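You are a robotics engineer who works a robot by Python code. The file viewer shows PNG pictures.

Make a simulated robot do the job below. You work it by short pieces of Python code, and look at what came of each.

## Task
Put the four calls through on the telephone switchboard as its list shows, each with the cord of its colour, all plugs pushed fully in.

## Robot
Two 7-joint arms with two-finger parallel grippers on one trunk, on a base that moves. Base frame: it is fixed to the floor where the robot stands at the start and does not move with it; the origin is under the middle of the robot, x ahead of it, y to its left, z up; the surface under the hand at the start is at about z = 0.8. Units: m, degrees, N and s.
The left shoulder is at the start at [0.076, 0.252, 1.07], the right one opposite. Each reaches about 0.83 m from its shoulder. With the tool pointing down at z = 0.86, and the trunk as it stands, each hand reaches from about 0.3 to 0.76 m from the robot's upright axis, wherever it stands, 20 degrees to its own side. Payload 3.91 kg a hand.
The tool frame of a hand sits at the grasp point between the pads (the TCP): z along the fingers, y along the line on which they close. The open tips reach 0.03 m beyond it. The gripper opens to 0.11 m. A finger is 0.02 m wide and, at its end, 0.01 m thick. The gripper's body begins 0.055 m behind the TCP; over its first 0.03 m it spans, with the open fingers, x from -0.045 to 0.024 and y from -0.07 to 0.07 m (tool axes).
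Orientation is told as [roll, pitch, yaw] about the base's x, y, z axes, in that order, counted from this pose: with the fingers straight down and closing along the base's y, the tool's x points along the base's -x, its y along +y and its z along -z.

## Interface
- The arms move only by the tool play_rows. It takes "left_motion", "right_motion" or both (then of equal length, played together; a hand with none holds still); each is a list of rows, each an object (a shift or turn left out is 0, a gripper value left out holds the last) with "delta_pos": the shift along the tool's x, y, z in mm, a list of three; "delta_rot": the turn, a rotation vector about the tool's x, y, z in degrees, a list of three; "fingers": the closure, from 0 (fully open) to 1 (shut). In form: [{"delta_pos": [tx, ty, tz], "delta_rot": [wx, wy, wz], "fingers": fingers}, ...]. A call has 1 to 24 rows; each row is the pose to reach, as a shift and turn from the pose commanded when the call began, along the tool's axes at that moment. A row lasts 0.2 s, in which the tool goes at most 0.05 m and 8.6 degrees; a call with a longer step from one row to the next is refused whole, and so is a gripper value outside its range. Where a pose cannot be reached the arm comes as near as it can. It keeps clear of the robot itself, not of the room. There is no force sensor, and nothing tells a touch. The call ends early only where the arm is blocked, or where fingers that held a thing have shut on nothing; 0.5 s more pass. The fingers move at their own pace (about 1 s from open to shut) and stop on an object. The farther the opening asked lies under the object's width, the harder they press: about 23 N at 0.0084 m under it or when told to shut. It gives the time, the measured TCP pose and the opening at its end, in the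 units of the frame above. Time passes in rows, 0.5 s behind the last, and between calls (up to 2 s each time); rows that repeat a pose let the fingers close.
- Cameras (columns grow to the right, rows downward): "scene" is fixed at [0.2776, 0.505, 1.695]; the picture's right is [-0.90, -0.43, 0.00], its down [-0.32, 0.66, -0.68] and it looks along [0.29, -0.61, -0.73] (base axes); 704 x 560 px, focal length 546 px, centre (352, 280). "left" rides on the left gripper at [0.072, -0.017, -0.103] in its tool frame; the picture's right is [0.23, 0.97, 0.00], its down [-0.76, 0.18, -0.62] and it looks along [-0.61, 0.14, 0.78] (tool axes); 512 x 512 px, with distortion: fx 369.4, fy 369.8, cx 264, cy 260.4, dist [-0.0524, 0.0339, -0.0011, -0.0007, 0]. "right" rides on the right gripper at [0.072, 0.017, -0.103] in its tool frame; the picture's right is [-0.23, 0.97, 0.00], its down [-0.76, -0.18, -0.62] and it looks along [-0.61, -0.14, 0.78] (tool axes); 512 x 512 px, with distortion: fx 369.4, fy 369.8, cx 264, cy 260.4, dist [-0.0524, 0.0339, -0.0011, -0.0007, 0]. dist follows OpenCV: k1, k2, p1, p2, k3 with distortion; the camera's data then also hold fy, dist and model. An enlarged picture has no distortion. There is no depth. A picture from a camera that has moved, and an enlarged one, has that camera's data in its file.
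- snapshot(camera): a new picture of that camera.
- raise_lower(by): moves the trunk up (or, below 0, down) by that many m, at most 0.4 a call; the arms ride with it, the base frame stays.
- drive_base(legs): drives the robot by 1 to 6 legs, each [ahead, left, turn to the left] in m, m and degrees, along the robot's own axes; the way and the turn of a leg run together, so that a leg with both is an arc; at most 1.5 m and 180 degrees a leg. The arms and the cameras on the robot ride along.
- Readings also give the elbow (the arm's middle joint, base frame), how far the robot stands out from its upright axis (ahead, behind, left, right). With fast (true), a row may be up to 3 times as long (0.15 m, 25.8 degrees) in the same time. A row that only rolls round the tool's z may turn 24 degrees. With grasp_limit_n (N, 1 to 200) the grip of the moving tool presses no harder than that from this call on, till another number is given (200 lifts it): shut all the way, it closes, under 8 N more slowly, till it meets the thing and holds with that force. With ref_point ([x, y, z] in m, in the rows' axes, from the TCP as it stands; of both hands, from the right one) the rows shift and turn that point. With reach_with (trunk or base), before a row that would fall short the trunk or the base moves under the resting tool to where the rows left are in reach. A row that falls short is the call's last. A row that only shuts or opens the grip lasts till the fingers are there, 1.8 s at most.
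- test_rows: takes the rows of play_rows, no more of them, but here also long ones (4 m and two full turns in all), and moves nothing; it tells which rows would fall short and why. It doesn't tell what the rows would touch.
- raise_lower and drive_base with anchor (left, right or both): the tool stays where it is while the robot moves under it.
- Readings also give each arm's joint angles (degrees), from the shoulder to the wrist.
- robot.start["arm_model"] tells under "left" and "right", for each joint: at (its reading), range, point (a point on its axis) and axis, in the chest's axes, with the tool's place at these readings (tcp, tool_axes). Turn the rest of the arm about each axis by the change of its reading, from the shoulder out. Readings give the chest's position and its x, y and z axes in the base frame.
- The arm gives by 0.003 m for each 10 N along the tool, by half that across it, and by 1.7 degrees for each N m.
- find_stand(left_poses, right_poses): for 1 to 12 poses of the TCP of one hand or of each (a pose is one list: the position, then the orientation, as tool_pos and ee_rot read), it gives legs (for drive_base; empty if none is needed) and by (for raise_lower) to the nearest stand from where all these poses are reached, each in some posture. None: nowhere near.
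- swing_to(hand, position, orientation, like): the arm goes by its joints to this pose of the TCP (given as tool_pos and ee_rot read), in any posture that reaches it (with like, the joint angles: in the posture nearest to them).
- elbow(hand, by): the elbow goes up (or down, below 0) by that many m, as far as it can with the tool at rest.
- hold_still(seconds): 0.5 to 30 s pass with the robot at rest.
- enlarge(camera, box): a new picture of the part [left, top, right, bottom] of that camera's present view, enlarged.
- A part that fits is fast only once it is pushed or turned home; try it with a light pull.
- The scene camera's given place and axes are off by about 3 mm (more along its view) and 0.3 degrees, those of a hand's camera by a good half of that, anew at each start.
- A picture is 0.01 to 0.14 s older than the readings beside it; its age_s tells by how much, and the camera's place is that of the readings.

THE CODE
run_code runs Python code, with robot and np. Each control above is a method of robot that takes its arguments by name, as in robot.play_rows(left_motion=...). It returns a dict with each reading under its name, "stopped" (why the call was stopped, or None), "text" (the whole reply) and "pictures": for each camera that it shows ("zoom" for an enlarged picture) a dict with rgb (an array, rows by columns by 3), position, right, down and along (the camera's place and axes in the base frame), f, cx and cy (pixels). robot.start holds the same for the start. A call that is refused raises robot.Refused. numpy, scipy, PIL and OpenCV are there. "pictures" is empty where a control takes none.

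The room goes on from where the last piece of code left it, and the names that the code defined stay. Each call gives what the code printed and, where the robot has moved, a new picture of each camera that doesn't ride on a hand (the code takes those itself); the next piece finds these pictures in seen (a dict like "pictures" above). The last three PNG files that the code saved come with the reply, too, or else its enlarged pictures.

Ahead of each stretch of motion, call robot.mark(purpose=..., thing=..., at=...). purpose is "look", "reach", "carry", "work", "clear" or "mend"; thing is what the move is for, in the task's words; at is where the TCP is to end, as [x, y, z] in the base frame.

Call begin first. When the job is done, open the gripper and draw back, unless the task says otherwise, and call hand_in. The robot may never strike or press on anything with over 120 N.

Request:
begin()

```text
The code runs in /workdir/runs/start0.
time: 0.0
left_tool_pos: [0.337, 0.1418, 1.0806]
left_ee_rot: [0.0, -0.1, 0.0]
left_grip_width: 0.1103
left_joint angles: [141.8, 38.3, -70.8, 125.7, 122.3, -104.9, 94.4]
left_elbow: [0.3349, 0.4351, 1.1728]
right_tool_pos: [0.397, -0.173, 1.0907]
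right_ee_rot: [-0.1, 0.0, 0.0]
right_grip_width: 0.1101
right_joint angles: [133.5, 39.2, -63.8, 115.7, -65.1, 115.2, -95.7]
right_elbow: [0.341, -0.4392, 1.1385]
trunk travel left (down, up): [-0.334, 0.181]
robot x, y, heading: [0.0013, -0.0012, -0.1]
stands out: [0.446, 0.31, 0.508, 0.516]
chest position: [0.0582, -0.0004, 1.0813]
chest axes: [[0.8504, 0.0, -0.5262], [0.0, 1.0, 0.0], [0.5262, 0.0, 0.8504]]
at 0 s; pictures: scene
```

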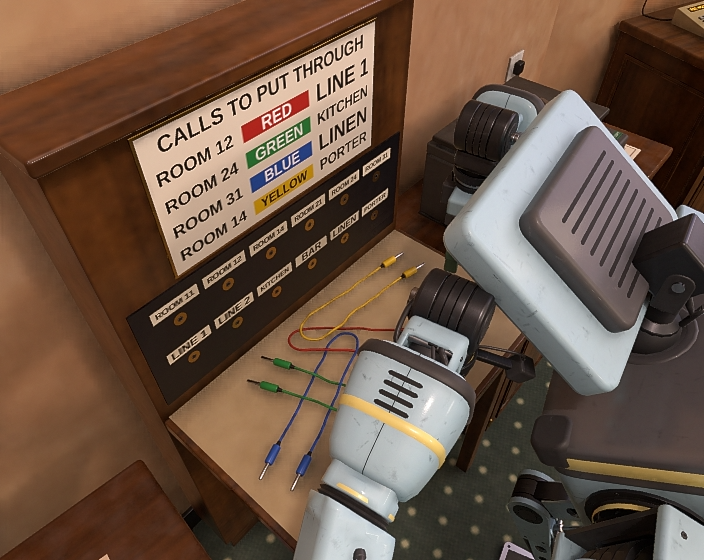

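```python
from PIL import Image
import cv2
print(robot.start.keys())
print(robot.start['arm_model'])
def save(p,name): Image.fromarray(p['rgb']).save(name)
S0=robot.start['pictures']['scene']
print({k:v for k,v in S0.items() if k!='rgb'})
L0=robot.snapshot(camera='left')['pictures']['left']
R0=robot.snapshot(camera='right')['pictures']['right']
print({k:v for k,v in L0.items() if k!='rgb'})
save(L0,'l0.png');save(R0,'r0.png')
Z0=robot.enlarge(camera='scene',box=[120,120,420,400])['pictures']['zoom']
print({k:v for k,v in Z0.items() if k!='rgb'},Z0['rgb'].shape)
save(Z0,'z0.png')
```

```text
dict_keys(['stopped', 'text', 'time', 'left_tool_pos', 'left_ee_rot', 'left_grip_width', 'left_joint angles', 'left_elbow', 'right_tool_pos', 'right_ee_rot', 'right_grip_width', 'right_joint angles', 'right_elbow', 'trunk travel left (down, up)', 'robot x, y, heading', 'stands out', 'chest position', 'chest axes', 'pictures', 'arm_model'])
{'left': {'at': [141.81, 38.31, -70.82, 125.68, 122.29, -104.91, 94.43], 'range': [[-66.0, 170.0], [-23.0, 147.0], [-147.0, 147.0], [2.0, 144.0], [-164.0, 164.0], [-115.0, 115.0], [-172.0, 172.0]], 'point': [[0.02, 0.182, 0.0], [0.02, 0.252, 0.0], [0.0684, 0.3139, 0.0616], [0.1846, 0.4361, 0.2252], [0.1787, 0.3435, 0.2694], [0.1372, 0.1422, 0.3068], [0.1661, 0.1422, 0.26]], 'axis': [[0.0, -1.0, 0.0], [-0.786, 0.0, 0.6182], [-0.4851, -0.6199, -0.6168], [0.8683, -0.2578, -0.4239], [0.1987, 0.9636, -0.179], [-0.8481, 0.0775, -0.5242], [-0.5258, -0.0005, 0.8506]], 'slides': [False, False, False, False, False, False, False], 'tcp': [0.2371, 0.1423, 0.1452], 'tool_axes': [[-0.8506, 0.0002, -0.5258], [-0.0001, 1.0, 0.0006], [0.5258, 0.0005, -0.8506]]}, 'right': {'at': [133.53, 39.18, -63.78, 115.72, -65.14, 115.16, -95.66], 'range': [[-66.0, 170.0], [-23.0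, 147.0], [-147.0, 147.0], [2.0, 144.0], [-164.0, 164.0], [-115.0, 115.0], [-172.0, 172.0]], 'point': [[0.02, -0.182, 0.0], [0.02, -0.252, 0.0], [0.0761, -0.3151, 0.0533], [0.2102, -0.4414, 0.199], [0.2123, -0.3609, 0.2628], [0.1814, -0.1727, 0.3482], [0.2103, -0.1727, 0.3014]], 'axis': [[0.0, -1.0, 0.0], [0.6887, 0.0, -0.725], [0.562, -0.6317, 0.5339], [-0.8202, -0.3425, 0.4582], [-0.1479, 0.9007, 0.4085], [-0.8462, 0.0986, -0.5237], [0.5263, 0.0, -0.8503]], 'slides': [False, False, False, False, False, False, False], 'tcp': [0.2814, -0.1727, 0.1866], 'tool_axes': [[-0.8503, 0.0, -0.5263], [0.0, 1.0, 0.0], [0.5263, 0.0, -0.8503]]}}
{'position': array([0.2776, 0.505 , 1.695 ]), 'right': array([-0.9013, -0.4332,  0.    ]), 'down': array([-0.3177,  0.6611, -0.6798]), 'along': array([ 0.2945, -0.6127, -0.7334]), 'f': 546.2, 'cx': 352.0, 'cy': 280.0, 'age_s': 0.082}
{'position': array([0.2636, 0.126 , 1.1834]), 'right': array([-2.284e-01,  9.736e-01, -3.000e-04]), 'down': array([0.7619, 0.1789, 0.6225]), 'along': array([ 0.6062,  0.142 , -0.7826]), 'f': 369.4, 'cx': 264.0, 'cy': 260.4, 'fy': 369.8, 'dist': array([-0.0524,  0.0339, -0.0011, -0.0007,  0.    ]), 'model': 'radial', 'age_s': 0.051}
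{'position': array([0.2776, 0.505 , 1.695 ]), 'right': array([-0.9013, -0.4332,  0.    ]), 'down': array([-0.3177,  0.6611, -0.6798]), 'along': array([ 0.2945, -0.6127, -0.7334]), 'f': 1092.5, 'cx': 516.0, 'cy': 320.0, 'age_s': 0.082} (560, 704, 3)
at 0 s; pictures: l0.png, r0.png, z0.png
```

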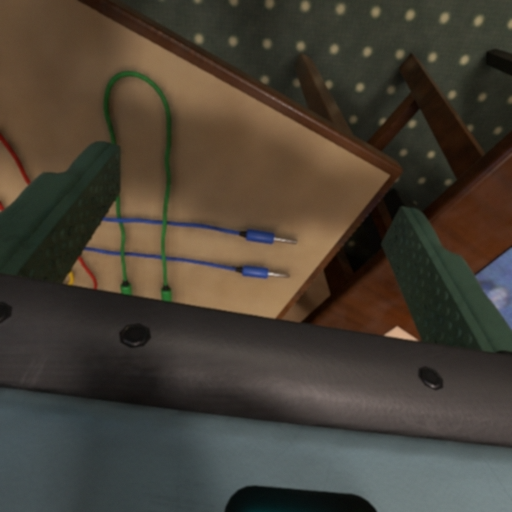

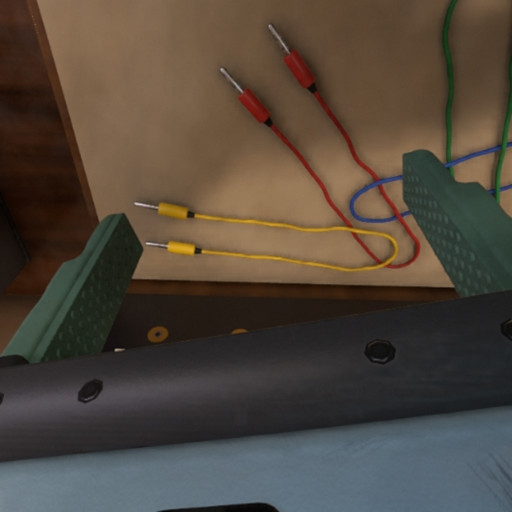

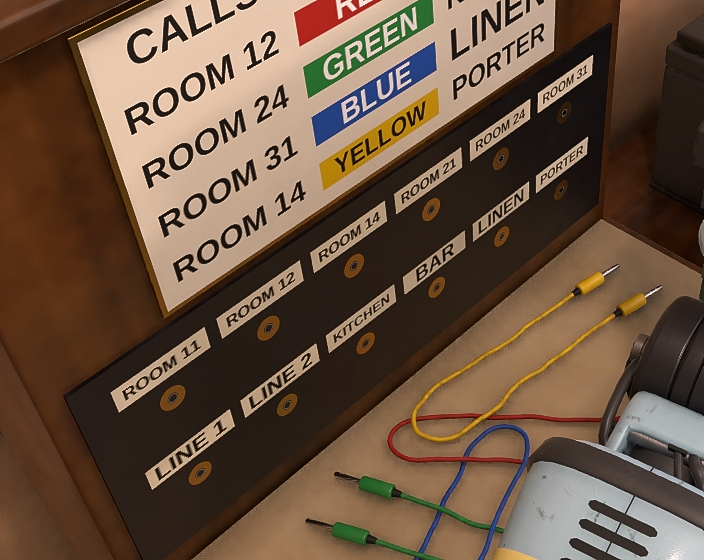

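```python
def ray(p,u,v):
    if 'dist' in p and p.get('dist') is not None:
        K=np.array([[p['f'],0,p['cx']],[0,p.get('fy',p['f']),p['cy']],[0,0,1]])
        x,y=cv2.undistortPoints(np.array([[[u,v]]],float),K,np.array(p['dist']))[0,0]
    else:
        x=(u-p['cx'])/p['f'];y=(v-p['cy'])/p.get('fy',p['f'])
    d=np.array(p['along'])+x*np.array(p['right'])+y*np.array(p['down'])
    return np.array(p['position']),d/np.linalg.norm(d)
def proj(p,X):
    X=np.array(X,float)-p['position']
    c=np.array([X@p['right'],X@p['down'],X@p['along']])
    if 'dist' in p and p.get('dist') is not None:
        K=np.array([[p['f'],0,p['cx']],[0,p.get('fy',p['f']),p['cy']],[0,0,1]])
        return cv2.projectPoints(c[None],np.zeros(3),np.zeros(3),K,np.array(p['dist']))[0][0,0]
    return np.array([p['cx']+p['f']*c[0]/c[2],p['cy']+p.get('fy',p['f'])*c[1]/c[2]])
def onz(p,u,v,z):
    o,d=ray(p,u,v);return o+d*(z-o[2])/d[2]
def tri(obs):
    A=np.zeros((3,3));b=np.zeros(3);rs=[ray(*o) for o in obs]
    for o,d in rs:
        M=np.eye(3)-np.outer(d,d);A+=M;b+=M@o
    X=np.linalg.solve(A,b)
    return X,[np.linalg.norm(np.cross(X-o,d)) for o,d in rs]
def zoom(cam,box,name=None):
    p=robot.enlarge(camera=cam,box=box)['pictures']['zoom']
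    if name: save(p,name)
    return p
np.set_printoptions(precision=4,suppress=True)
Za=zoom('scene',[160,250,310,370],'za.png')
Zb=zoom('scene',[280,150,430,270],'zb.png')
Zc=zoom('scene',[240,280,390,400],'zc.png')
```

```text
at 0 s; pictures: za.png, zb.png, zc.png
```

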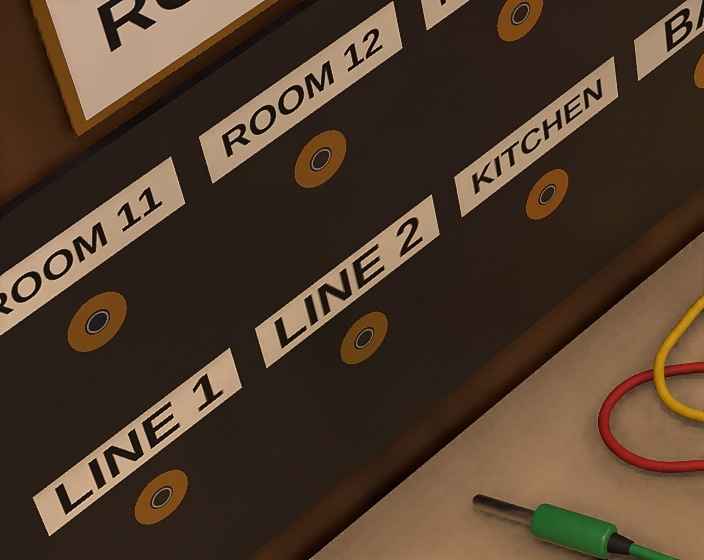

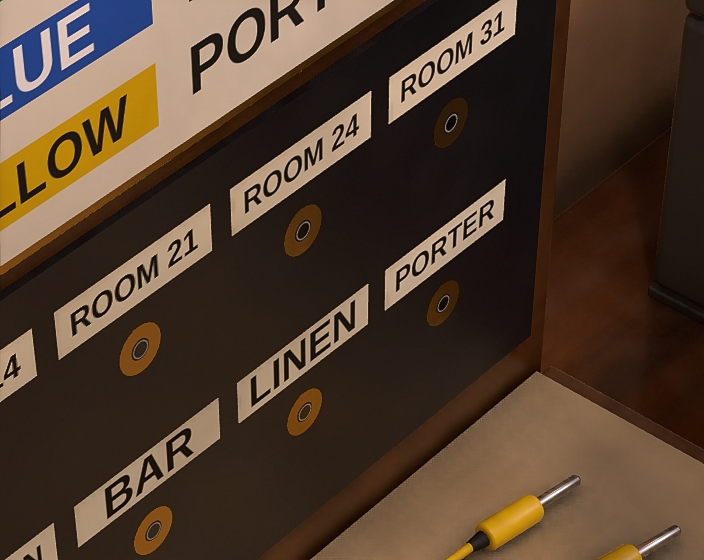

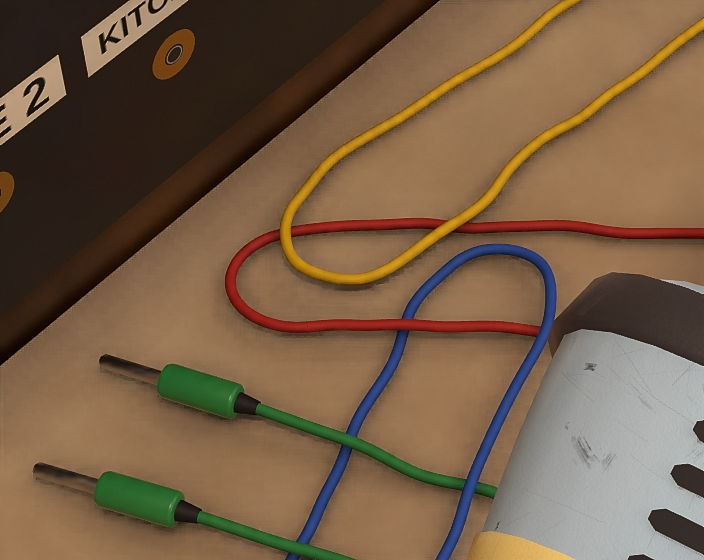

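```python
Zd=zoom('scene',[230,370,390,500],'zd.png')
Ze=zoom('left',[70,150,310,330],'ze.png')
Zf=zoom('right',[280,100,512,320],'zf.png')
```

```text
at 0 s; pictures: zd.png, ze.png, zf.png
```

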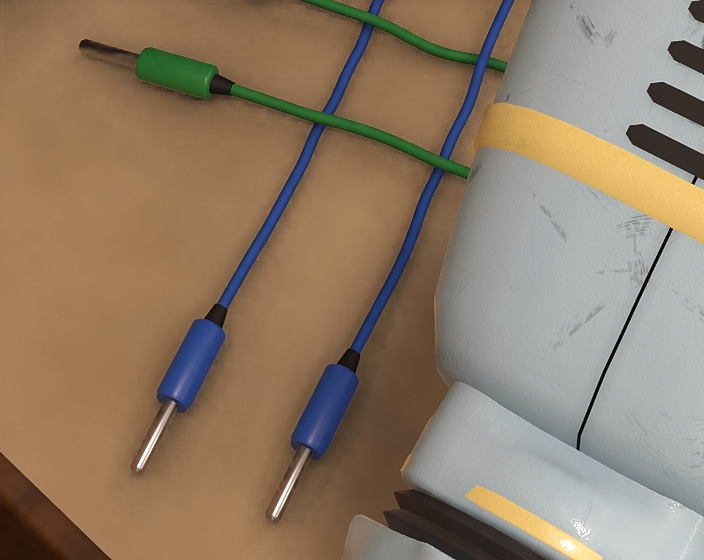

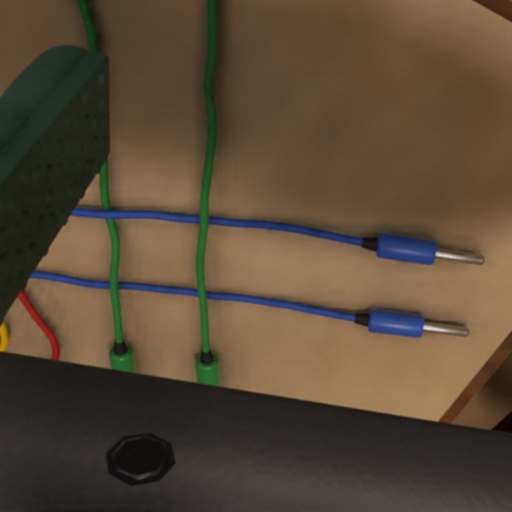

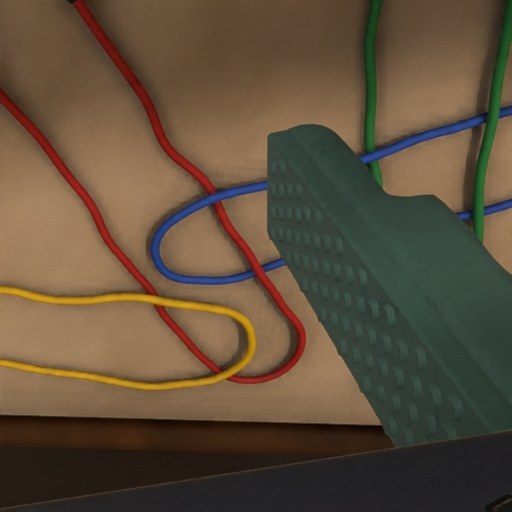

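```python
Zg=zoom('right',[190,10,350,150],'zg.png')
Zh=zoom('right',[110,180,280,350],'zh.png')
Zi=zoom('scene',[340,210,460,305],'zi.png')
```

```text
at 0 s; pictures: zg.png, zh.png, zi.png
```

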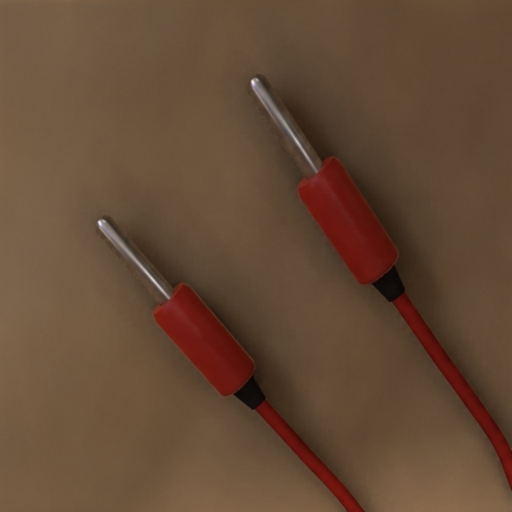

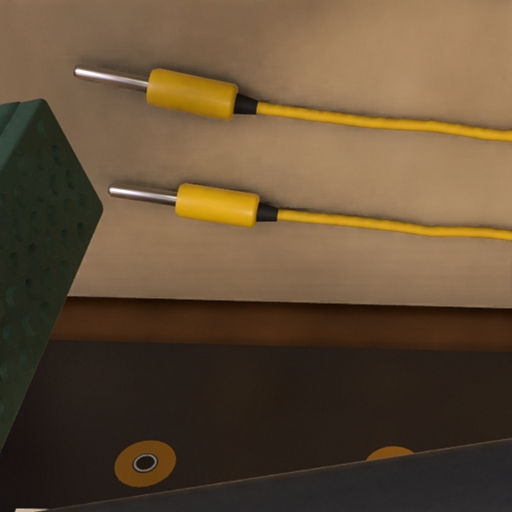

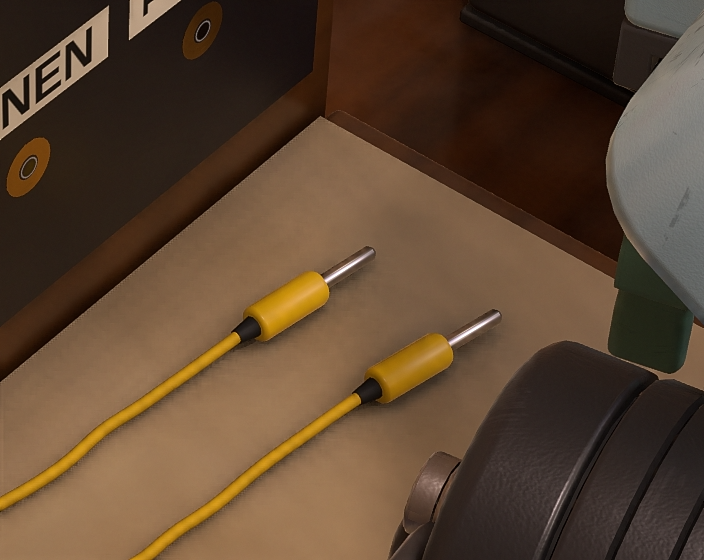

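```python
print('Y1 tip',tri([(Zi,374,250),(Zh,108,190)]))
print('Y1 boot end',tri([(Zi,236,337),(Zh,277,214)]))
print('Y2 tip',tri([(Zi,499,314),(Zh,74,71)]))
print('Y2 boot end',tri([(Zi,357,399),(Zh,257,107)]))
print('porter',tri([(Zi,202,31),(Zh,145,463)]),tri([(Zb,443,303),(Zh,145,463)]))
print('B1 tip',tri([(Zd,136,473),(Ze,468,332)]))
print('B1 boot',tri([(Zd,221,306),(Ze,355,318)]))
print('B2 tip',tri([(Zd,272,521),(Ze,484,260)]))
print('B2 boot',tri([(Zd,354,351),(Ze,363,242)]))
print('G1 boot',tri([(Zc,258,408),(Ze,120,344)]))
print('G2 boot',tri([(Zc,199,517),(Ze,206,353)]))
```

```text
Y1 tip (array([ 0.5654, -0.3731,  0.8018]), [np.float64(6.439678600793646e-05), np.float64(6.439678600795023e-05)])
Y1 boot end (array([ 0.5957, -0.3055,  0.8009]), [np.float64(0.00017364709504406867), np.float64(0.00017364709504399825)])
Y2 tip (array([ 0.5081, -0.3625,  0.8   ]), [np.float64(0.00022551292260617378), np.float64(0.00022551292260605707)])
Y2 boot end (array([ 0.5407, -0.2952,  0.801 ]), [np.float64(0.00023043534744000325), np.float64(0.0002304353474398007)])
porter (array([ 0.6397, -0.3645,  0.8957]), [np.float64(0.0006744836577244698), np.float64(0.0006744836577244119)]) (array([ 0.6395, -0.3644,  0.896 ]), [np.float64(0.0005298001365834604), np.float64(0.0005298001365833983)])
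B1 tip (array([0.5773, 0.2347, 0.8027]), [np.float64(0.00046215976458516164), np.float64(0.0004621597645851552)])
B1 boot (array([0.5831, 0.1612, 0.8024]), [np.float64(0.000882803089710497), np.float64(0.0008828030897106814)])
B2 tip (array([0.5203, 0.2284, 0.8029]), [np.float64(0.0008377588821092023), np.float64(0.0008377588821092912)])
B2 boot (array([0.5248, 0.155 , 0.8024]), [np.float64(0.0012471602949220317), np.float64(0.0012471602949220082)])
G1 boot (array([0.6342, 0.0178, 0.807 ]), [np.float64(0.0005188281387381662), np.float64(0.0005188281387380548)])
G2 boot (array([0.6303, 0.0724, 0.8059]), [np.float64(0.0006867859540680771), np.float64(0.0006867859540681015)])
at 0 s; pictures: none, as the robot has not moved
```

```python
names=[['ROOM 11','ROOM 12','ROOM 14','ROOM 21','ROOM 24','ROOM 31'],['LINE 1','LINE 2','KITCHEN','BAR','LINEN','PORTER']]
z0px=[[(173,398),(268,328),(353,266),(430,210),(500,159),(564,112)],[(200,472),(287,405),(365,343),(436,287),(501,237),(561,189)]]
jobs={}
tiles=[]
for r in range(2):
    row=[]
    for c in range(6):
        o,d=ray(Z0,*z0px[r][c]); u,v=proj(S0,o+d)
        p=zoom('scene',[int(u)-44,int(v)-35,int(u)+44,int(v)+35])
        uu,vv=proj(p,o+d)
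        im=p['rgb'].astype(float)
        x0,y0=int(uu)-60,int(vv)-60
        t=im[y0:y0+120,x0:x0+120]
        s=t[...,0]-t[...,2]
        s=cv2.GaussianBlur(s/(t.sum(2)+30),(0,0),1)
        thr=(np.percentile(s[35:85,35:85],80)+np.median(np.r_[s[-5:,-30:].ravel()]))/2
        m=(s>thr).astype(np.uint8)
        cs,_=cv2.findContours(m,cv2.RETR_EXTERNAL,cv2.CHAIN_APPROX_NONE)
        cs=[k for k in cs if cv2.pointPolygonTest(k,(60,60),False)>0]
        e=cv2.fitEllipse(cs[0])
        jobs[(r,c)]=(p,x0+e[0][0]+.5,y0+e[0][1]+.5)
        print(r,c,np.round(e[0],1),np.round(e[1],1),p['f'])
        tt=np.ascontiguousarray(np.clip(t*1.8,0,255).astype(np.uint8));cv2.ellipse(tt,e,(0,255,0),1);cv2.circle(tt,(int(round(e[0][0])),int(round(e[0][1]))),1,(255,0,0),-1);row.append(tt)
    tiles.append(np.hstack(row))
Image.fromarray(np.vstack(tiles)).resize((1440,480)).save('t.png')
from scipy.optimize import least_squares
def jackpos(q,r,c):
    x,y,z,th,dx,dz=q
    t=np.array([np.sin(th),-np.cos(th),0])
    return np.array([x,y,z])+t*dx*(c-5)+np.array([0,0,dz*(1-r)])
def res(q):
    out=[]
    for (r,c),(p,u,v) in jobs.items():
        out+=list((proj(p,jackpos(q,r,c))-[u,v])/p['f']*1000)
    out+=list((proj(Zh,jackpos(q,1,5))-[145.5,463.5])/Zh['f']*50)
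    return out
s=least_squares(res,[0.64,-0.365,0.896,-0.25,0.1,0.1]);print(s.x,np.degrees(s.x[3]),np.round(s.fun,2))
Q=s.x
for r in range(2):
    for c in range(6): print(names[r][c],jackpos(Q,r,c))
```

```text
0 0 [59.5 59.9] [ 75.9 123.8] 4369.9
0 1 [62.2 61.3] [ 69.7 115. ] 4369.9
0 2 [64.8 59.5] [ 63.1 107.5] 4369.9
0 3 [65.1 59. ] [ 57.1 102.3] 4369.9
0 4 [63.9 59.7] [50.7 97.6] 4369.9
0 5 [61.5 63. ] [45.  93.5] 4369.9
1 0 [61.2 64.9] [ 63.6 115.1] 4369.9
1 1 [61.2 59.8] [ 59.1 106.8] 4369.9
1 2 [62.9 62. ] [54.  99.8] 4369.9
1 3 [63.6 62.3] [49.6 95.2] 4369.9
1 4 [63.  58.6] [45.7 90.7] 4369.9
1 5 [60.2 64.5] [40.2 86.4] 4369.9
[ 0.639  -0.3635  0.8959 -0.262   0.101   0.1058] -15.011200414296448 [-0.07  0.01 -0.07 -0.03 -0.13  0.02 -0.12  0.01 -0.12  0.02 -0.1   0.02
  0.11 -0.    0.07  0.04  0.11 -0.07  0.11 -0.02  0.11 -0.    0.14 -0.04
  0.08 -0.14]
ROOM 11 [0.7698 0.1242 1.0017]
ROOM 12 [0.7436 0.0267 1.0017]
ROOM 14 [ 0.7175 -0.0709  1.0017]
ROOM 21 [ 0.6913 -0.1684  1.0017]
ROOM 24 [ 0.6651 -0.266   1.0017]
ROOM 31 [ 0.639  -0.3635  1.0017]
LINE 1 [0.7698 0.1242 0.8959]
LINE 2 [0.7436 0.0267 0.8959]
KITCHEN [ 0.7175 -0.0709  0.8959]
BAR [ 0.6913 -0.1684  0.8959]
LINEN [ 0.6651 -0.266   0.8959]
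PORTER [ 0.639  -0.3635  0.8959]
at 0 s; pictures: t.png
```

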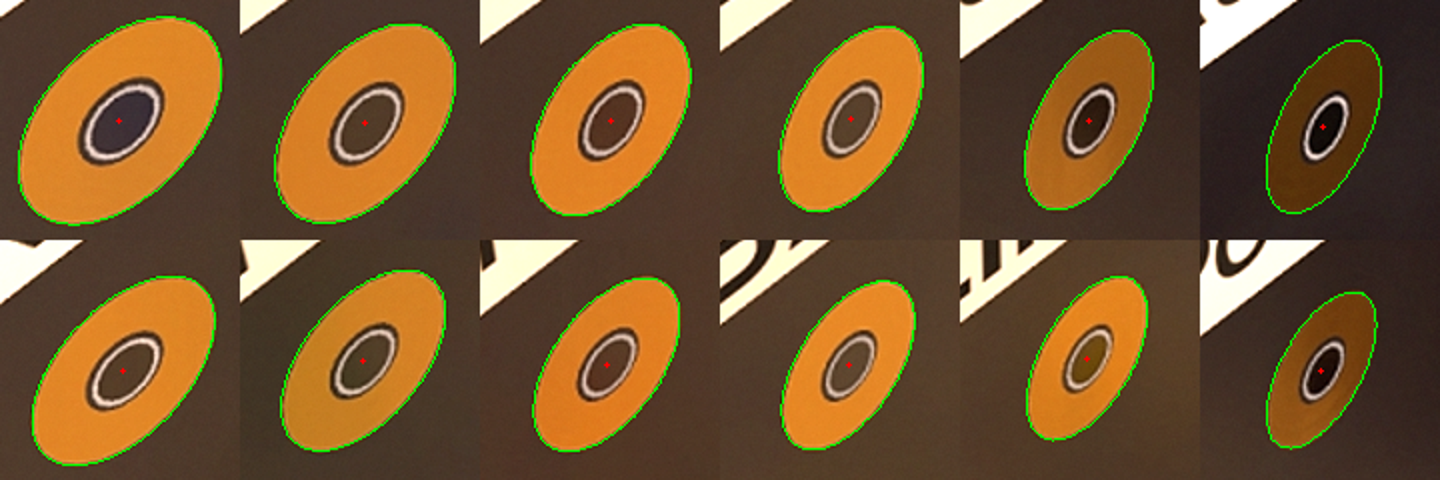

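```python
def projN(p,X):
    X=np.array(X,float)-p['position']
    c=np.stack([X@p['right'],X@p['down'],X@p['along']],-1)
    x=c[...,0]/c[...,2];y=c[...,1]/c[...,2]
    if p.get('dist') is not None:
        k1,k2,p1,p2,k3=p['dist'];r2=x*x+y*y;k=1+k1*r2+k2*r2*r2
        x,y=x*k+2*p1*x*y+p2*(r2+2*x*x),y*k+p1*(r2+2*y*y)+2*p2*x*y
    return np.stack([p['cx']+p['f']*x,p['cy']+p.get('fy',p['f'])*y],-1)
def ortho(p,z=0.798,xr=(0.15,0.85),yr=(-0.5,0.4),s=1000,grid=0.1):
    xs=np.arange(xr[1],xr[0],-1/s);ys=np.arange(yr[1],yr[0],-1/s)
    Y,X=np.meshgrid(ys,xs)
    uv=projN(p,np.stack([X,Y,np.full_like(X,z)],-1)).astype(np.float32)-0.5
    im=cv2.remap(p['rgb'],uv[...,0],uv[...,1],cv2.INTER_CUBIC)
    if grid:
        for x in np.arange(np.ceil(xr[0]/grid)*grid,xr[1],grid):
            r=int(round((xr[1]-x)*s));im[min(r,im.shape[0]-1),::4]=255;cv2.putText(im,'%.2f'%x,(2,r-2),0,0.4,(255,255,255))
        for y in np.arange(np.ceil(yr[0]/grid)*grid,yr[1],grid):
            c=int(round((yr[1]-y)*s));im[::4,min(c,im.shape[1]-1)]=255;cv2.putText(im,'%.2f'%y,(c+2,12),0,0.4,(255,255,255))
    return im
Zs=zoom('scene',[130,220,530,540])
Image.fromarray(ortho(Zs)).save('o1.png');Image.fromarray(ortho(L0)).save('o2.png');Image.fromarray(ortho(R0)).save('o3.png')
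for n,(p,a,b) in dict(Rb=(Zg,(101,218),(259,405)),Ra=(Zg,(255,76),(397,297)),G1=(Zc,(99,360),(258,408)),G2=(Zc,(34,469),(199,517))).items():
    A=onz(p,*a,0.802);B=onz(p,*b,0.802);print(n,A,B,np.linalg.norm(A-B),np.degrees(np.arctan2(*(A-B)[1::-1])))
for a,b in [((255,76),(315,169)),((315,169),(381,273)),((381,273),(397,297)),((322,228),(362,204)),((277,127),(291,118))]:
    print(np.linalg.norm(onz(Zg,*a,0.802)-onz(Zg,*b,0.802)))
```

```text
Rb [ 0.3877 -0.2132  0.802 ] [ 0.4536 -0.1785  0.802 ] 0.07457177125289574 -152.22589146774698
Ra [ 0.3627 -0.1596  0.802 ] [ 0.4305 -0.1286  0.802 ] 0.0745147322514101 -155.4274032469142
G1 [0.7084 0.0237 0.802 ] [0.6359 0.0156 0.802 ] 0.07295558412445692 6.403171229578203
G2 [0.7036 0.0809 0.802 ] [0.6314 0.0712 0.802 ] 0.07284078815724152 7.692480204482114
0.02950941761637925
0.03601292397965377
0.008994150162431996
0.013502508846613807
0.004607473454866461
at 0 s; pictures: o1.png, o2.png, o3.png
```

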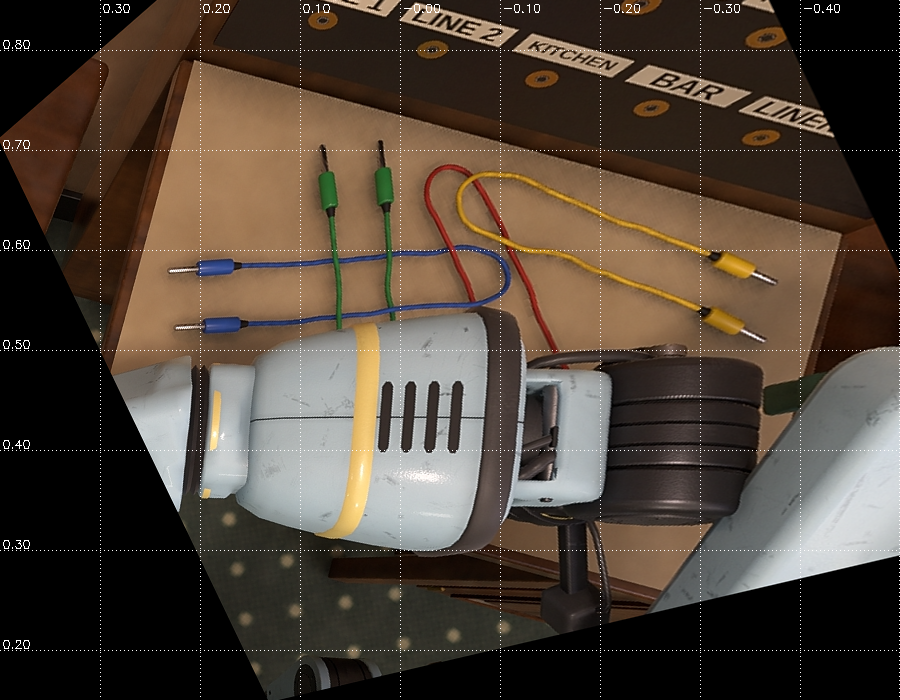

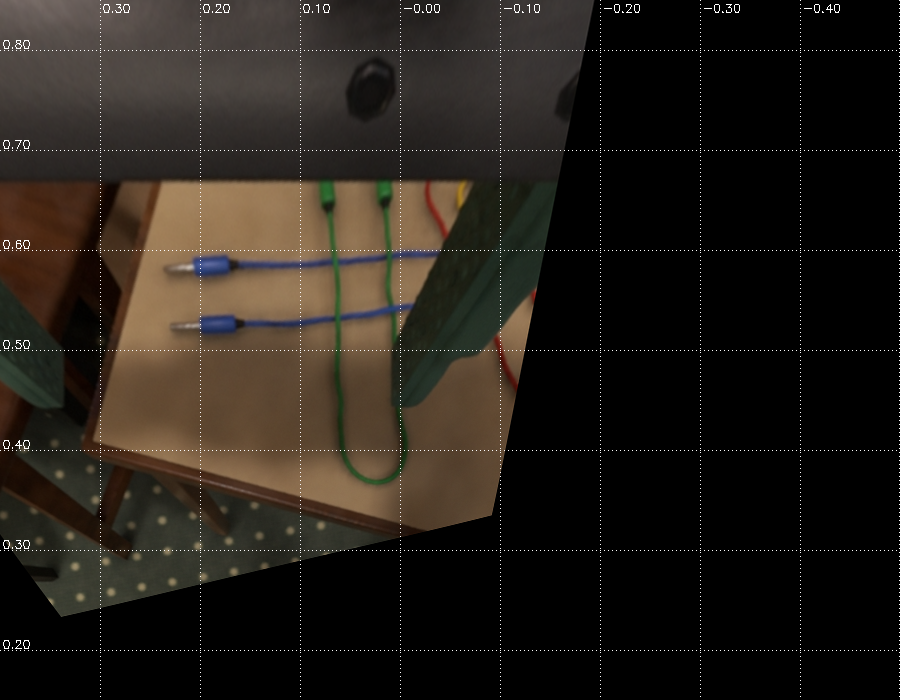

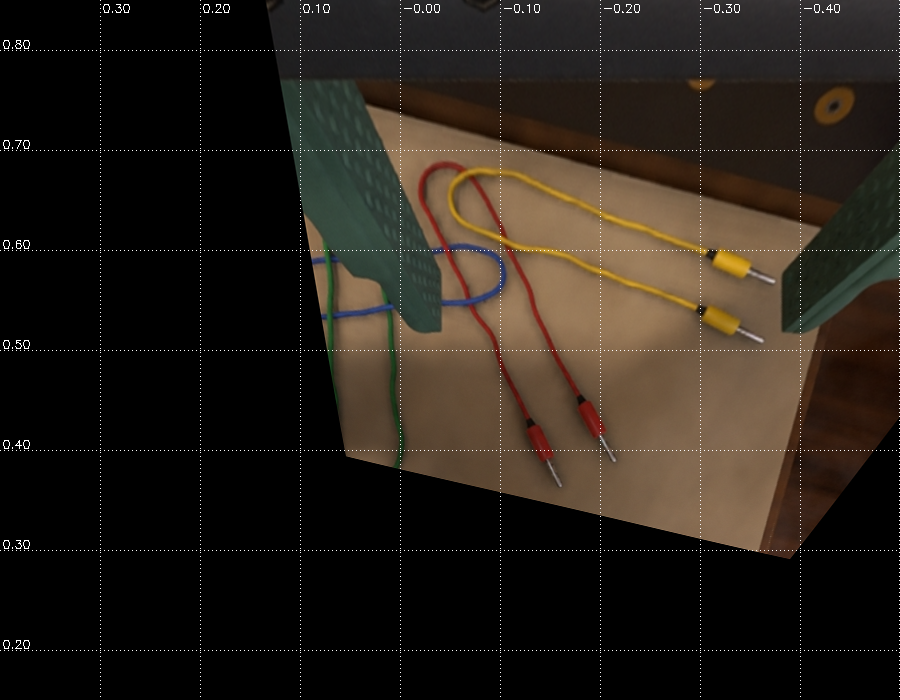

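```python
from scipy.spatial.transform import Rotation as Rot, Slerp
R0T=np.diag([-1.,1,-1])
def rpy2R(e): return Rot.from_euler('xyz',e,degrees=True).as_matrix()@R0T
def R2rpy(R): return Rot.from_matrix(R@R0T.T).as_euler('xyz',degrees=True)
st=robot.start
def pose(st,h): return np.array(st[h+'_tool_pos'],float),rpy2R(st[h+'_ee_rot'])
print(st['right_tool_pos'],st['right_ee_rot'],st['right_joint angles'])
def planeview(p,O,ex,ey,xr,yr,s=8000):
    xs=np.arange(xr[0],xr[1],1/s);ys=np.arange(yr[0],yr[1],1/s)
    A,B=np.meshgrid(xs,ys)
    uv=projN(p,O+A[...,None]*ex+B[...,None]*ey).astype(np.float32)-0.5
    im=cv2.remap(p['rgb'],uv[...,0],uv[...,1],cv2.INTER_CUBIC)
    for x in np.arange(np.ceil(xr[0]*100)/100,xr[1],0.01):
        c=min(int(round((x-xr[0])*s)),im.shape[1]-1);im[::4,c]=255;cv2.putText(im,'%d'%round(x*1000),(c+2,12),0,0.4,(255,255,255))
    for y in np.arange(np.ceil(yr[0]*100)/100,yr[1],0.01):
        r=min(int(round((y-yr[0])*s)),im.shape[0]-1);im[r,::4]=255;cv2.putText(im,'%d'%round(y*1000),(2,r-2),0,0.4,(255,255,255))
    return im
P,R=pose(st,'right')
Zk=zoom('right',[0,180,190,370]);Zl=zoom('right',[340,130,512,302])
a=planeview(Zk,P-0.055*R[:,1],R[:,0],R[:,2],(-0.03,0.03),(-0.03,0.045))
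b=planeview(Zl,P+0.055*R[:,1],R[:,0],R[:,2],(-0.03,0.03),(-0.03,0.045))
Image.fromarray(np.clip(np.hstack([a,b])*1.6,0,255).astype(np.uint8)).save('f.png')
Image.fromarray(np.hstack([Zk['rgb'],Zl['rgb']])).save('f2.png')
zoom('scene',[380,220,580,400],'f3.png');
```

```text
[0.397, -0.173, 1.0907] [-0.1, 0.0, 0.0] [133.5, 39.2, -63.8, 115.7, -65.1, 115.2, -95.7]
at 0 s; pictures: f.png, f2.png, f3.png
```

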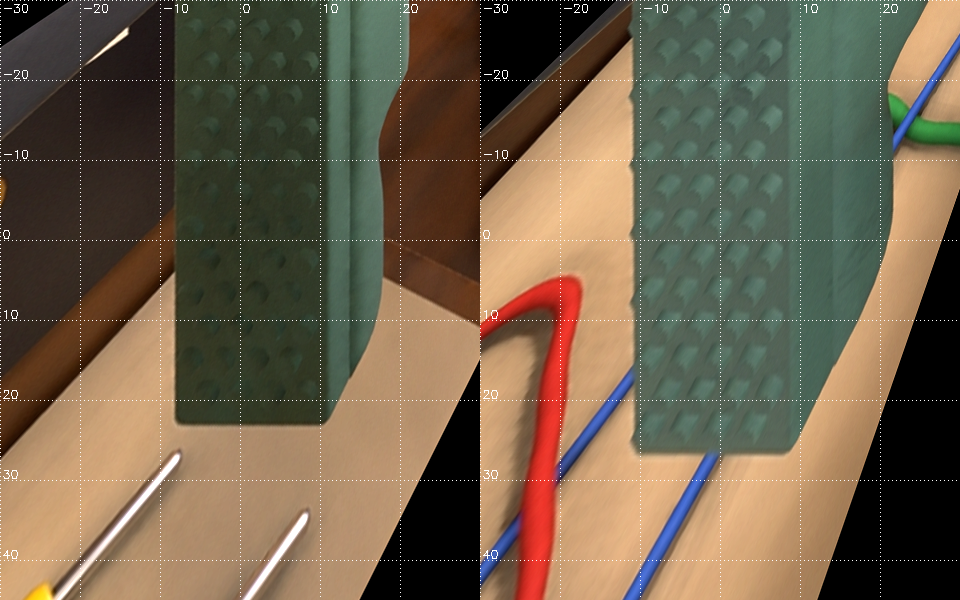

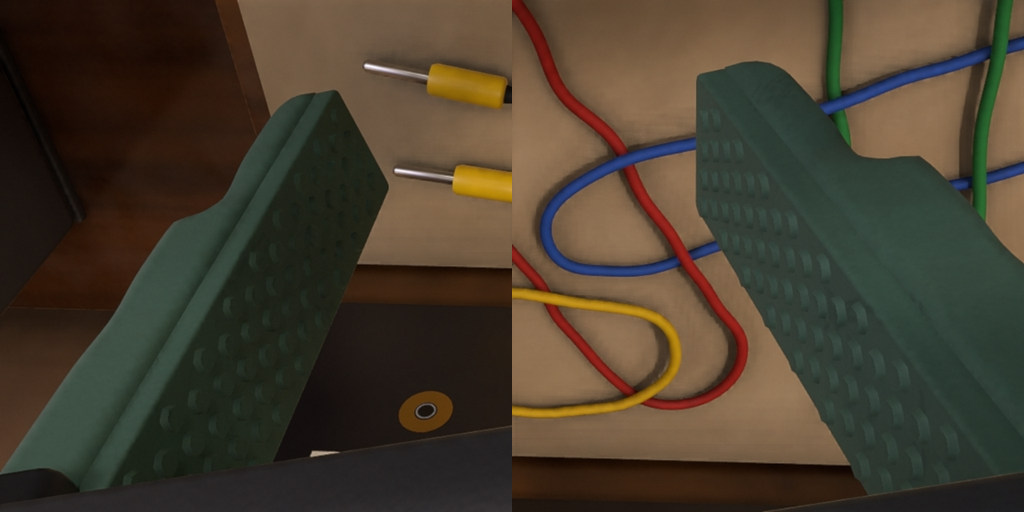

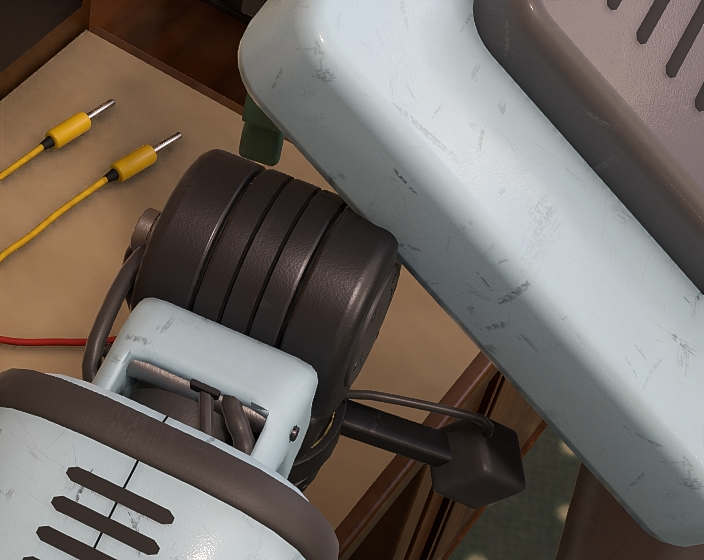

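```python
AM=robot.start['arm_model']
def rodr(a,t):
    K=np.array([[0,-a[2],a[1]],[a[2],0,-a[0]],[-a[1],a[0],0]]);return np.eye(3)+np.sin(t)*K+(1-np.cos(t))*K@K
AMn={h:dict(at=np.array(m['at']),rng=np.array(m['range']),pt=np.array(m['point']),ax=np.array([np.array(a)/np.linalg.norm(a) for a in m['axis']]),tcp=np.array(m['tcp']),R=np.array(m['tool_axes']).T) for h,m in AM.items()}
def fk(h,q,full=False):
    m=AMn[h];R=np.eye(3);t=np.zeros(3);pts=[];axs=[]
    for i in range(7):
        pts.append(R@m['pt'][i]+t);axs.append(R@m['ax'][i])
        Ri=rodr(m['ax'][i],np.radians(q[i]-m['at'][i]));ti=m['pt'][i]-Ri@m['pt'][i]
        t=R@ti+t;R=R@Ri
    p=R@m['tcp']+t
    return (p,R@m['R'],np.array(pts),np.array(axs)) if full else (p,R@m['R'])
def chest(st): return np.array(st['chest position']),np.array(st['chest axes']).T
def ik(h,P,R,C,q0,it=80,center=0.3):
    c,Rc=C;p=Rc.T@(P-c);Rt=Rc.T@R;m=AMn[h];q=np.array(q0,float);lo,hi=m['rng'].T
    for k in range(it):
        pp,RR,pts,axs=fk(h,q,True)
        e=np.r_[p-pp,0.25*Rot.from_matrix(Rt@RR.T).as_rotvec()]
        J=np.vstack([np.cross(axs,pp-pts).T,0.25*axs.T])
        g=np.radians(np.maximum(0,lo+25-q)-np.maximum(0,q-hi+25))*center*(k<it-15)
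        W=np.ones(7)
        for _ in range(2):
            Jw=J*W;Ji=Jw.T@np.linalg.inv(Jw@Jw.T+1e-4*np.eye(6))
            dq=Ji@e+W*(g-Ji@(Jw@g))
            bl=((q<=lo+1e-6)&(dq<0))|((q>=hi-1e-6)&(dq>0))
            if not bl.any():break
            W[bl]=0
        dq=np.degrees(dq);dq*=min(1,15/max(1e-9,abs(dq).max()))
        q=np.clip(q+dq,lo,hi)
        if abs(dq).max()<0.02:break
    return q,np.linalg.norm(e)
C0=chest(st)
for h in('left','right'):
    p,R=fk(h,st[h+'_joint angles']);print(C0[0]+C0[1]@p,R2rpy(C0[1]@R))
TH=27
def Rtool(yaw,th=None): return rpy2R([0,-(TH if th is None else th),yaw])
print(Rtool(0))
def hd(y): return np.array([np.cos(np.radians(y)),np.sin(np.radians(y)),0])
# plug: tip xy, heading
plugs=dict(Y1=((0.5654,-0.3731),-114.1),Y2=((0.5081,-0.3625),-115.8),B1=((0.5773,0.2347),94.5),B2=((0.5203,0.2284),93.5),G1=((0.7084,0.0237),6.4),G2=((0.7036,0.0809),7.7),Ra=((0.3627,-0.1596),-155.4),Rb=((0.3877,-0.2132),-152.2))
def tcp_for(tip,yaw,th=None,back=0.0595,below=0.006):
    R=Rtool(yaw,th);corner=np.array(tip)-back*hd(yaw)-[0,0,below]
    return corner-R@np.array([0.00975,0,0.0255]),R
def track(h,C,q,P0,R0,P1,R1,n=12):
    sl=Slerp([0,1],Rot.from_matrix([R0,R1]));worst=0
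    for s in np.linspace(0,1,n+1)[1:]:
        q,e=ik(h,P0+(P1-P0)*s,sl(s).as_matrix(),C,q,it=40);worst=max(worst,e)
    return q,e,worst
used=[(1,0),(0,1),(1,2),(0,2),(1,4),(0,4),(1,5),(0,5)]
for h in('left','right'):
    P0,R0_=pose(st,h);q0=st[h+'_joint angles']
    for n,(t,y) in plugs.items():
        P,R=tcp_for([*t,0.802],y);q,e,w=track(h,C0,q0,P0,R0_,P,R);print(h,n,np.round(q),round(e,4),round(w,4))
    for r,c in used:
        P,R=tcp_for(jackpos(Q,r,c)+0.03*hd(-15),-15);q,e,w=track(h,C0,q0,P0,R0_,P,R);print(h,names[r][c],np.round(q),round(e,4),round(w,4))
```

```text
[0.3361 0.1418 1.08  ] [ 0.0202  0.0284 -0.076 ]
[ 0.3957 -0.1734  1.0917] [-0.0382  0.0816  0.0178]
[[-0.891  0.     0.454]
 [ 0.     1.     0.   ]
 [-0.454  0.    -0.891]]
left Y1 [114. -23. -97.  32. 111. -57. -59.] 0.1009 0.1009
left Y2 [114. -23. -97.  37. 110. -60. -56.] 0.0731 0.0731
left B1 [ 131.   13. -121.   75.   95.  -89.  152.] 0.0 0.0
left B2 [ 136.   16. -123.   91.   96.  -87.  163.] 0.0 0.0
left G1 [ 124.    7. -107.   73.   69.  -68.   81.] 0.0 0.0
left G2 [ 124.   16. -107.   82.   67.  -68.   82.] 0.0 0.0
left Ra [109.  -5. -86.  72. 103. -85. -80.] 0.0 0.0001
left Rb [110. -16. -88.  53. 105. -85. -85.] 0.0 0.0001
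left LINE 1 [126.  18. -96.  58.  84. -64.  28.] 0.0 0.0
left ROOM 12 [136.   7. -93.  53.  88. -74.  33.] 0.0 0.0
left KITCHEN [127.  -5. -97.  51.  80. -67.  45.] 0.0 0.0
left ROOM 14 [136.  -7. -93.  45.  87. -75.  38.] 0.0 0.0
left LINEN [118. -23. -79.  41.  56. -72.  54.] 0.0663 0.0663
left ROOM 24 [134. -23. -89.  39.  79. -72.  52.] 0.0627 0.0627
left PORTER [ 126.  -23. -101.   44.   76.  -63.   69.] 0.1601 0.1601
left ROOM 31 [132. -23. -87.  42.  73. -71.  64.] 0.1521 0.1521
right Y1 [ 131.   28. -123.   71.  -84.   91.  -27.] 0.0 0.0
right Y2 [ 134.   34. -123.   87.  -85.   91.  -15.] 0.0 0.0
right B1 [ 145.    1. -134.   76.  -82.   23. -172.] 0.2338 0.2338
right B2 [ 139.    3. -123.   83.  -86.   32. -172.] 0.1569 0.1569
right G1 [ 123.    5. -107.   71. -109.   63. -112.] 0.0 0.0
right G2 [ 120.   -4. -103.   62. -110.   65. -114.] 0.0 0.0
right Ra [ 136.   21. -122.  100.  -60.   81.   42.] 0.0 0.0
right Rb [ 135.   27. -122.   98.  -65.   85.   33.] 0.0 0.0
right LINE 1 [ 121.  -23.  -84.   22. -120.   72. -117.] 0.0579 0.0579
right ROOM 12 [ 135.  -23.  -97.   12.  -97.   82. -130.] 0.0026 0.0026
right KITCHEN [ 132.    9. -105.   66. -101.   74. -104.] 0.0 0.0
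right ROOM 14 [ 140.    7. -101.   61.  -95.   82. -111.] 0.0 0.0
right LINEN [ 134.   42. -105.   95. -107.   73. -108.] 0.0 0.0
right ROOM 24 [ 142.   41.  -99.   91.  -99.   83. -115.] 0.0 0.0
right PORTER [ 134.   57. -104.  100. -108.   71. -118.] 0.0 0.0
right ROOM 31 [ 142.   55.  -97.   96. -100.   83. -124.] 0.0 0.0
at 0 s; pictures: none, as the robot has not moved
```

```python
from scipy.interpolate import PchipInterpolator, CubicSpline
def toolpose_from_pic(p,h):
    return pose(ST,h)
ST=robot.start
CMD={h:(np.array(ST[h+'_tool_pos'],float),rpy2R([0,0,0])) for h in('left','right')}
FING={'left':0.,'right':0.}
def fo(w): return float(1-w/0.11)
def plan(h,wps,vmax=0.042,wmax=7.8,nmin=3):
    # wps: list of (P,R); a smooth path through them, eased at both ends
    P=[CMD[h][0]]+[np.array(w[0],float) for w in wps];Rs=[CMD[h][1]]+[w[1] for w in wps]
    d=[max(np.linalg.norm(P[i+1]-P[i])/vmax,np.degrees(Rot.from_matrix(Rs[i].T@Rs[i+1]).magnitude())/wmax,1e-3) for i in range(len(wps))]
    s=np.r_[0,np.cumsum(d)];sp=PchipInterpolator(s,np.array(P));sl=Slerp(s,Rot.from_matrix(Rs))
    ss=np.linspace(0,s[-1],600);pp=sp(ss);rr=sl(ss)
    c=np.r_[0,np.cumsum(np.maximum(np.maximum(np.linalg.norm(np.diff(pp,axis=0),axis=1)/vmax,np.degrees((rr[:-1].inv()*rr[1:]).magnitude())/wmax),1e-9))]
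    n=nmin
    while True:
        v=np.minimum(1,np.minimum(np.arange(1,n+1),np.arange(n,0,-1))/2.5)
        if v.sum()>=c[-1]:break
        n+=1
    u=np.clip(np.interp(np.cumsum(v)/v.sum()*c[-1],c,ss),0,s[-1])
    return [(sp(x),sl(x).as_matrix()) for x in u]
def torows(h,ps,fs=None):
    P0,R0_=CMD[h];rows=[]
    for i,(P,R) in enumerate(ps):
        r=dict(delta_pos=[float(x) for x in R0_.T@(P-P0)*1000],delta_rot=[float(x) for x in Rot.from_matrix(R0_.T@R).as_rotvec(degrees=True)])
        if fs is not None: r['fingers']=float(np.clip(fs[i],0,1))
        rows.append(r)
    return rows
def report(h):
    P,R=pose(ST,h)
    print(h,'t',ST['time'],'pos',P,'rpy',ST[h+'_ee_rot'],'w',ST[h+'_grip_width'],'err mm',np.round((P-CMD[h][0])*1000,1),'deg',np.round(Rot.from_matrix(R@CMD[h][1].T).as_rotvec(degrees=True),2),'q',ST[h+'_joint angles'],'stopped',ST['stopped'])
def play(h,ps,fs=None,**kw):
    global ST
    for i in range(0,len(ps),24):
        ST=robot.play_rows(**{h+'_motion':torows(h,ps[i:i+24],None if fs is None else fs[i:i+24])},**kw)
        CMD[h]=ps[i:i+24][-1]
        if fs is not None: FING[h]=fs[i:i+24][-1]
        if ST['stopped']:
            print(ST['text']);break
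    report(h);return ST
def go(h,wps,f=None,fspan=(0,0.8),**kw):
    ps=plan(h,wps,**kw);fs=None
    if f is not None: fs=list(FING[h]+(f-FING[h])*np.clip((np.arange(1,len(ps)+1)/len(ps)-fspan[0])/(fspan[1]-fspan[0]),0,1))
    return play(h,ps,fs)
def test(h,wps,**kw):
    ps=plan(h,wps,**kw);print(len(ps),'rows');print(robot.test_rows(**{h+'_motion':torows(h,ps[:24])})['text'])
UP=np.array([0,0,1.])
Pg,Rg=tcp_for([0.7036,0.0809,0.802],7.7)
Ppre=Pg+0.055*UP-0.012*hd(7.7)
test('right',[(Ppre,Rg)])
robot.mark(purpose='reach',thing='first plug of the green cord',at=[float(x) for x in Pg])
go('right',[(Ppre,Rg)],f=fo(0.038))
print(ST['pictures'].keys())
A1=robot.snapshot(camera='right')['pictures']['right'];save(A1,'a.png')
def zoomat(cam,X,half,name=None,base=None):
    p=base or robot.snapshot(camera=cam)['pictures'][cam]
    u,v=proj(p,X);H,W=p['rgb'].shape[:2];hx=half*W/H
    u=np.clip(u,hx,W-hx);v=np.clip(v,half,H-half)
    return zoom(cam,[int(round(u-hx)),int(round(v-half)),int(round(u+hx)),int(round(v+half))],name)
A1z=zoomat('right',[0.665,0.076,0.802],55,'b.png')
A1y=zoomat('right',[0.67,0.02,0.802],55,'c.png')
```

```text
12 rows
every row is in reach
right t 2.9 pos [0.6291 0.0721 0.8792] rpy [-0.2, -26.9, 7.9] w 0.0375 err mm [-0.8  1.2  1.1] deg [-0.19  0.07  0.11] q [123.0, -1.2, -96.1, 68.4, -111.3, 72.9, -113.6] stopped None
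dict_keys([])
at 3 s; pictures: scene, a.png, b.png, c.png
```

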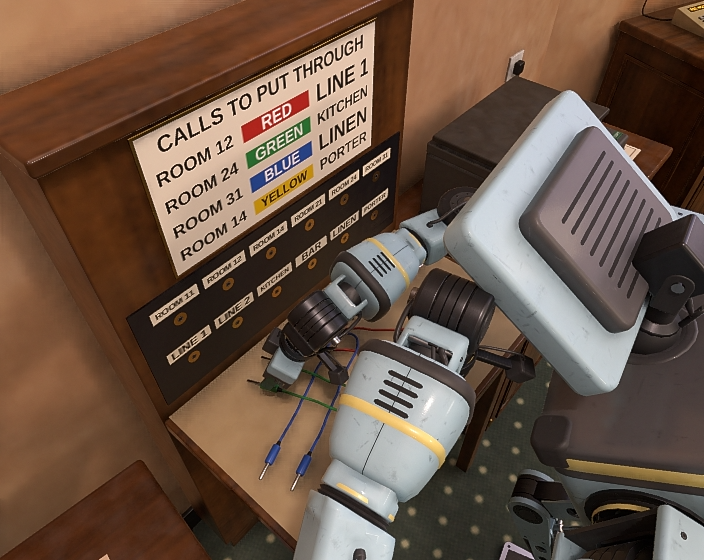

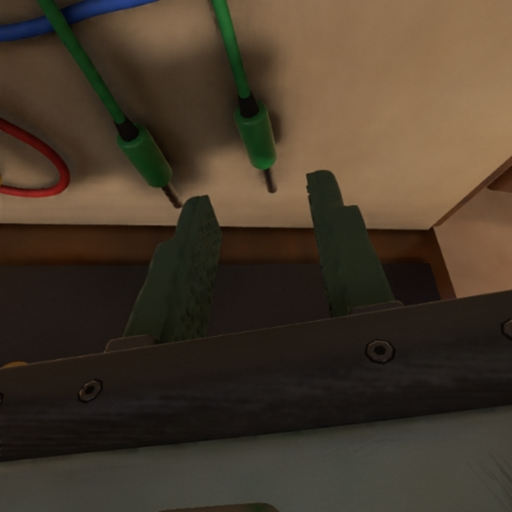

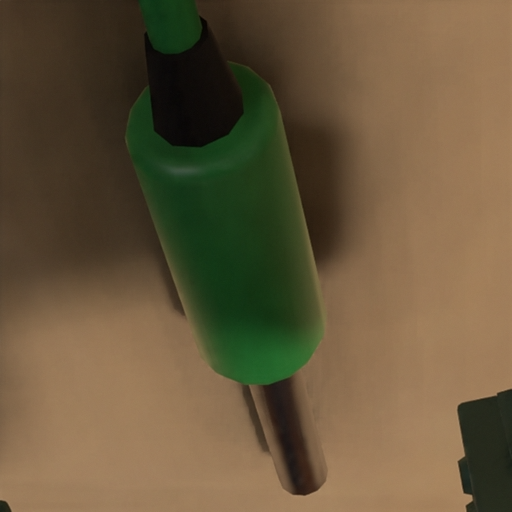

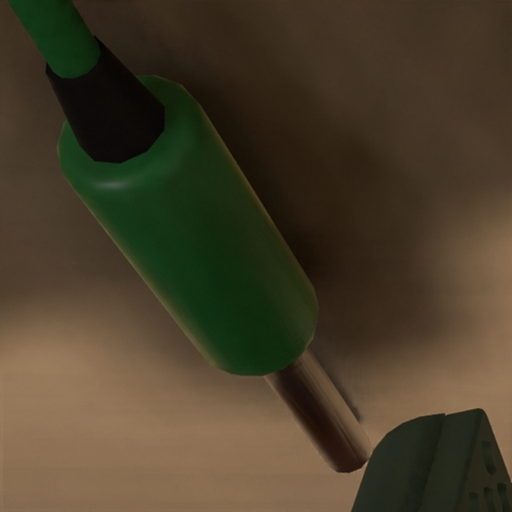

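```python
def camR(p): 
    U,_,Vt=np.linalg.svd(np.array([p['right'],p['down'],p['along']]).T);return U@Vt
def rel(p,P,R): return R.T@(p['position']-P),Rot.from_matrix(R.T@camR(p)).as_rotvec(degrees=True)
def fkw(st,h):
    C=chest(st);p,R=fk(h,st[h+'_joint angles']);return C[0]+C[1]@p,C[1]@R
print('read',rel(R0,*pose(robot.start,'right')),rel(A1,*pose(ST,'right')))
print('cmd',rel(R0,np.array(robot.start['right_tool_pos']),rpy2R([0,0,0])),rel(A1,*CMD['right']))
print('fk',rel(R0,*fkw(robot.start,'right')),rel(A1,*fkw(ST,'right')))
L1=robot.snapshot(camera='left')['pictures']['left']
print(L0['position'],L1['position'],L0['along'],L1['along'],L0['right'],L1['right'])
print(ST['text'])
A1f=zoom('right',[170,140,370,340]);Image.fromarray(np.clip(A1f['rgb']*2.0,0,255).astype(np.uint8)).resize((1024,1024),Image.BICUBIC).save('a.png')
S1=zoom('scene',[230,290,380,410],'b.png')
```

```text
read (array([ 0.0727,  0.0169, -0.1042]), array([-27.4322, -34.4583,  98.7597])) (array([ 0.0715,  0.0166, -0.1028]), array([-27.3815, -34.5412,  98.8776]))
cmd (array([ 0.0727,  0.0171, -0.1042]), array([-27.3618, -34.5419,  98.7222])) (array([ 0.0714,  0.0178, -0.1041]), array([-27.2568, -34.5023,  98.6821]))
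fk (array([ 0.0715,  0.0174, -0.1031]), array([-27.457 , -34.5744,  98.7415])) (array([ 0.0706,  0.017 , -0.1031]), array([-27.3356, -34.532 ,  98.8853]))
[0.2636 0.126  1.1834] [0.2635 0.126  1.1834] [ 0.6062  0.142  -0.7826] [ 0.6063  0.1421 -0.7824] [-0.2284  0.9736 -0.0003] [-0.2282  0.9736 -0.0001]
time: 2.9
left_tool_pos: [0.337, 0.1418, 1.0806]
left_ee_rot: [0.0, -0.1, 0.0]
left_grip_width: 0.1103
left_joint angles: [141.9, 38.3, -70.8, 125.6, 122.3, -105.0, 94.4]
left_elbow: [0.3349, 0.4351, 1.1728]
right_tool_pos: [0.6291, 0.0721, 0.8792]
right_ee_rot: [-0.2, -26.9, 7.9]
right_grip_width: 0.0375
right_joint angles: [123.0, -1.2, -96.1, 68.4, -111.3, 72.9, -113.6]
right_elbow: [0.406, -0.2154, 1.071]
right joints allow a turn about the tool's z of: [310.0, -60.0]
trunk travel left (down, up): [-0.334, 0.181]
robot x, y, heading: [0.0013, -0.0012, -0.1]
stands out: [0.655, 0.31, 0.508, 0.308]
chest position: [0.0583, -0.0004, 1.0809]
chest axes: [[0.8501, 0.0, -0.5266], [0.0, 1.0, 0.0], [0.5266, 0.0, 0.8501]]
at 3 s; pictures: a.png, b.png
```

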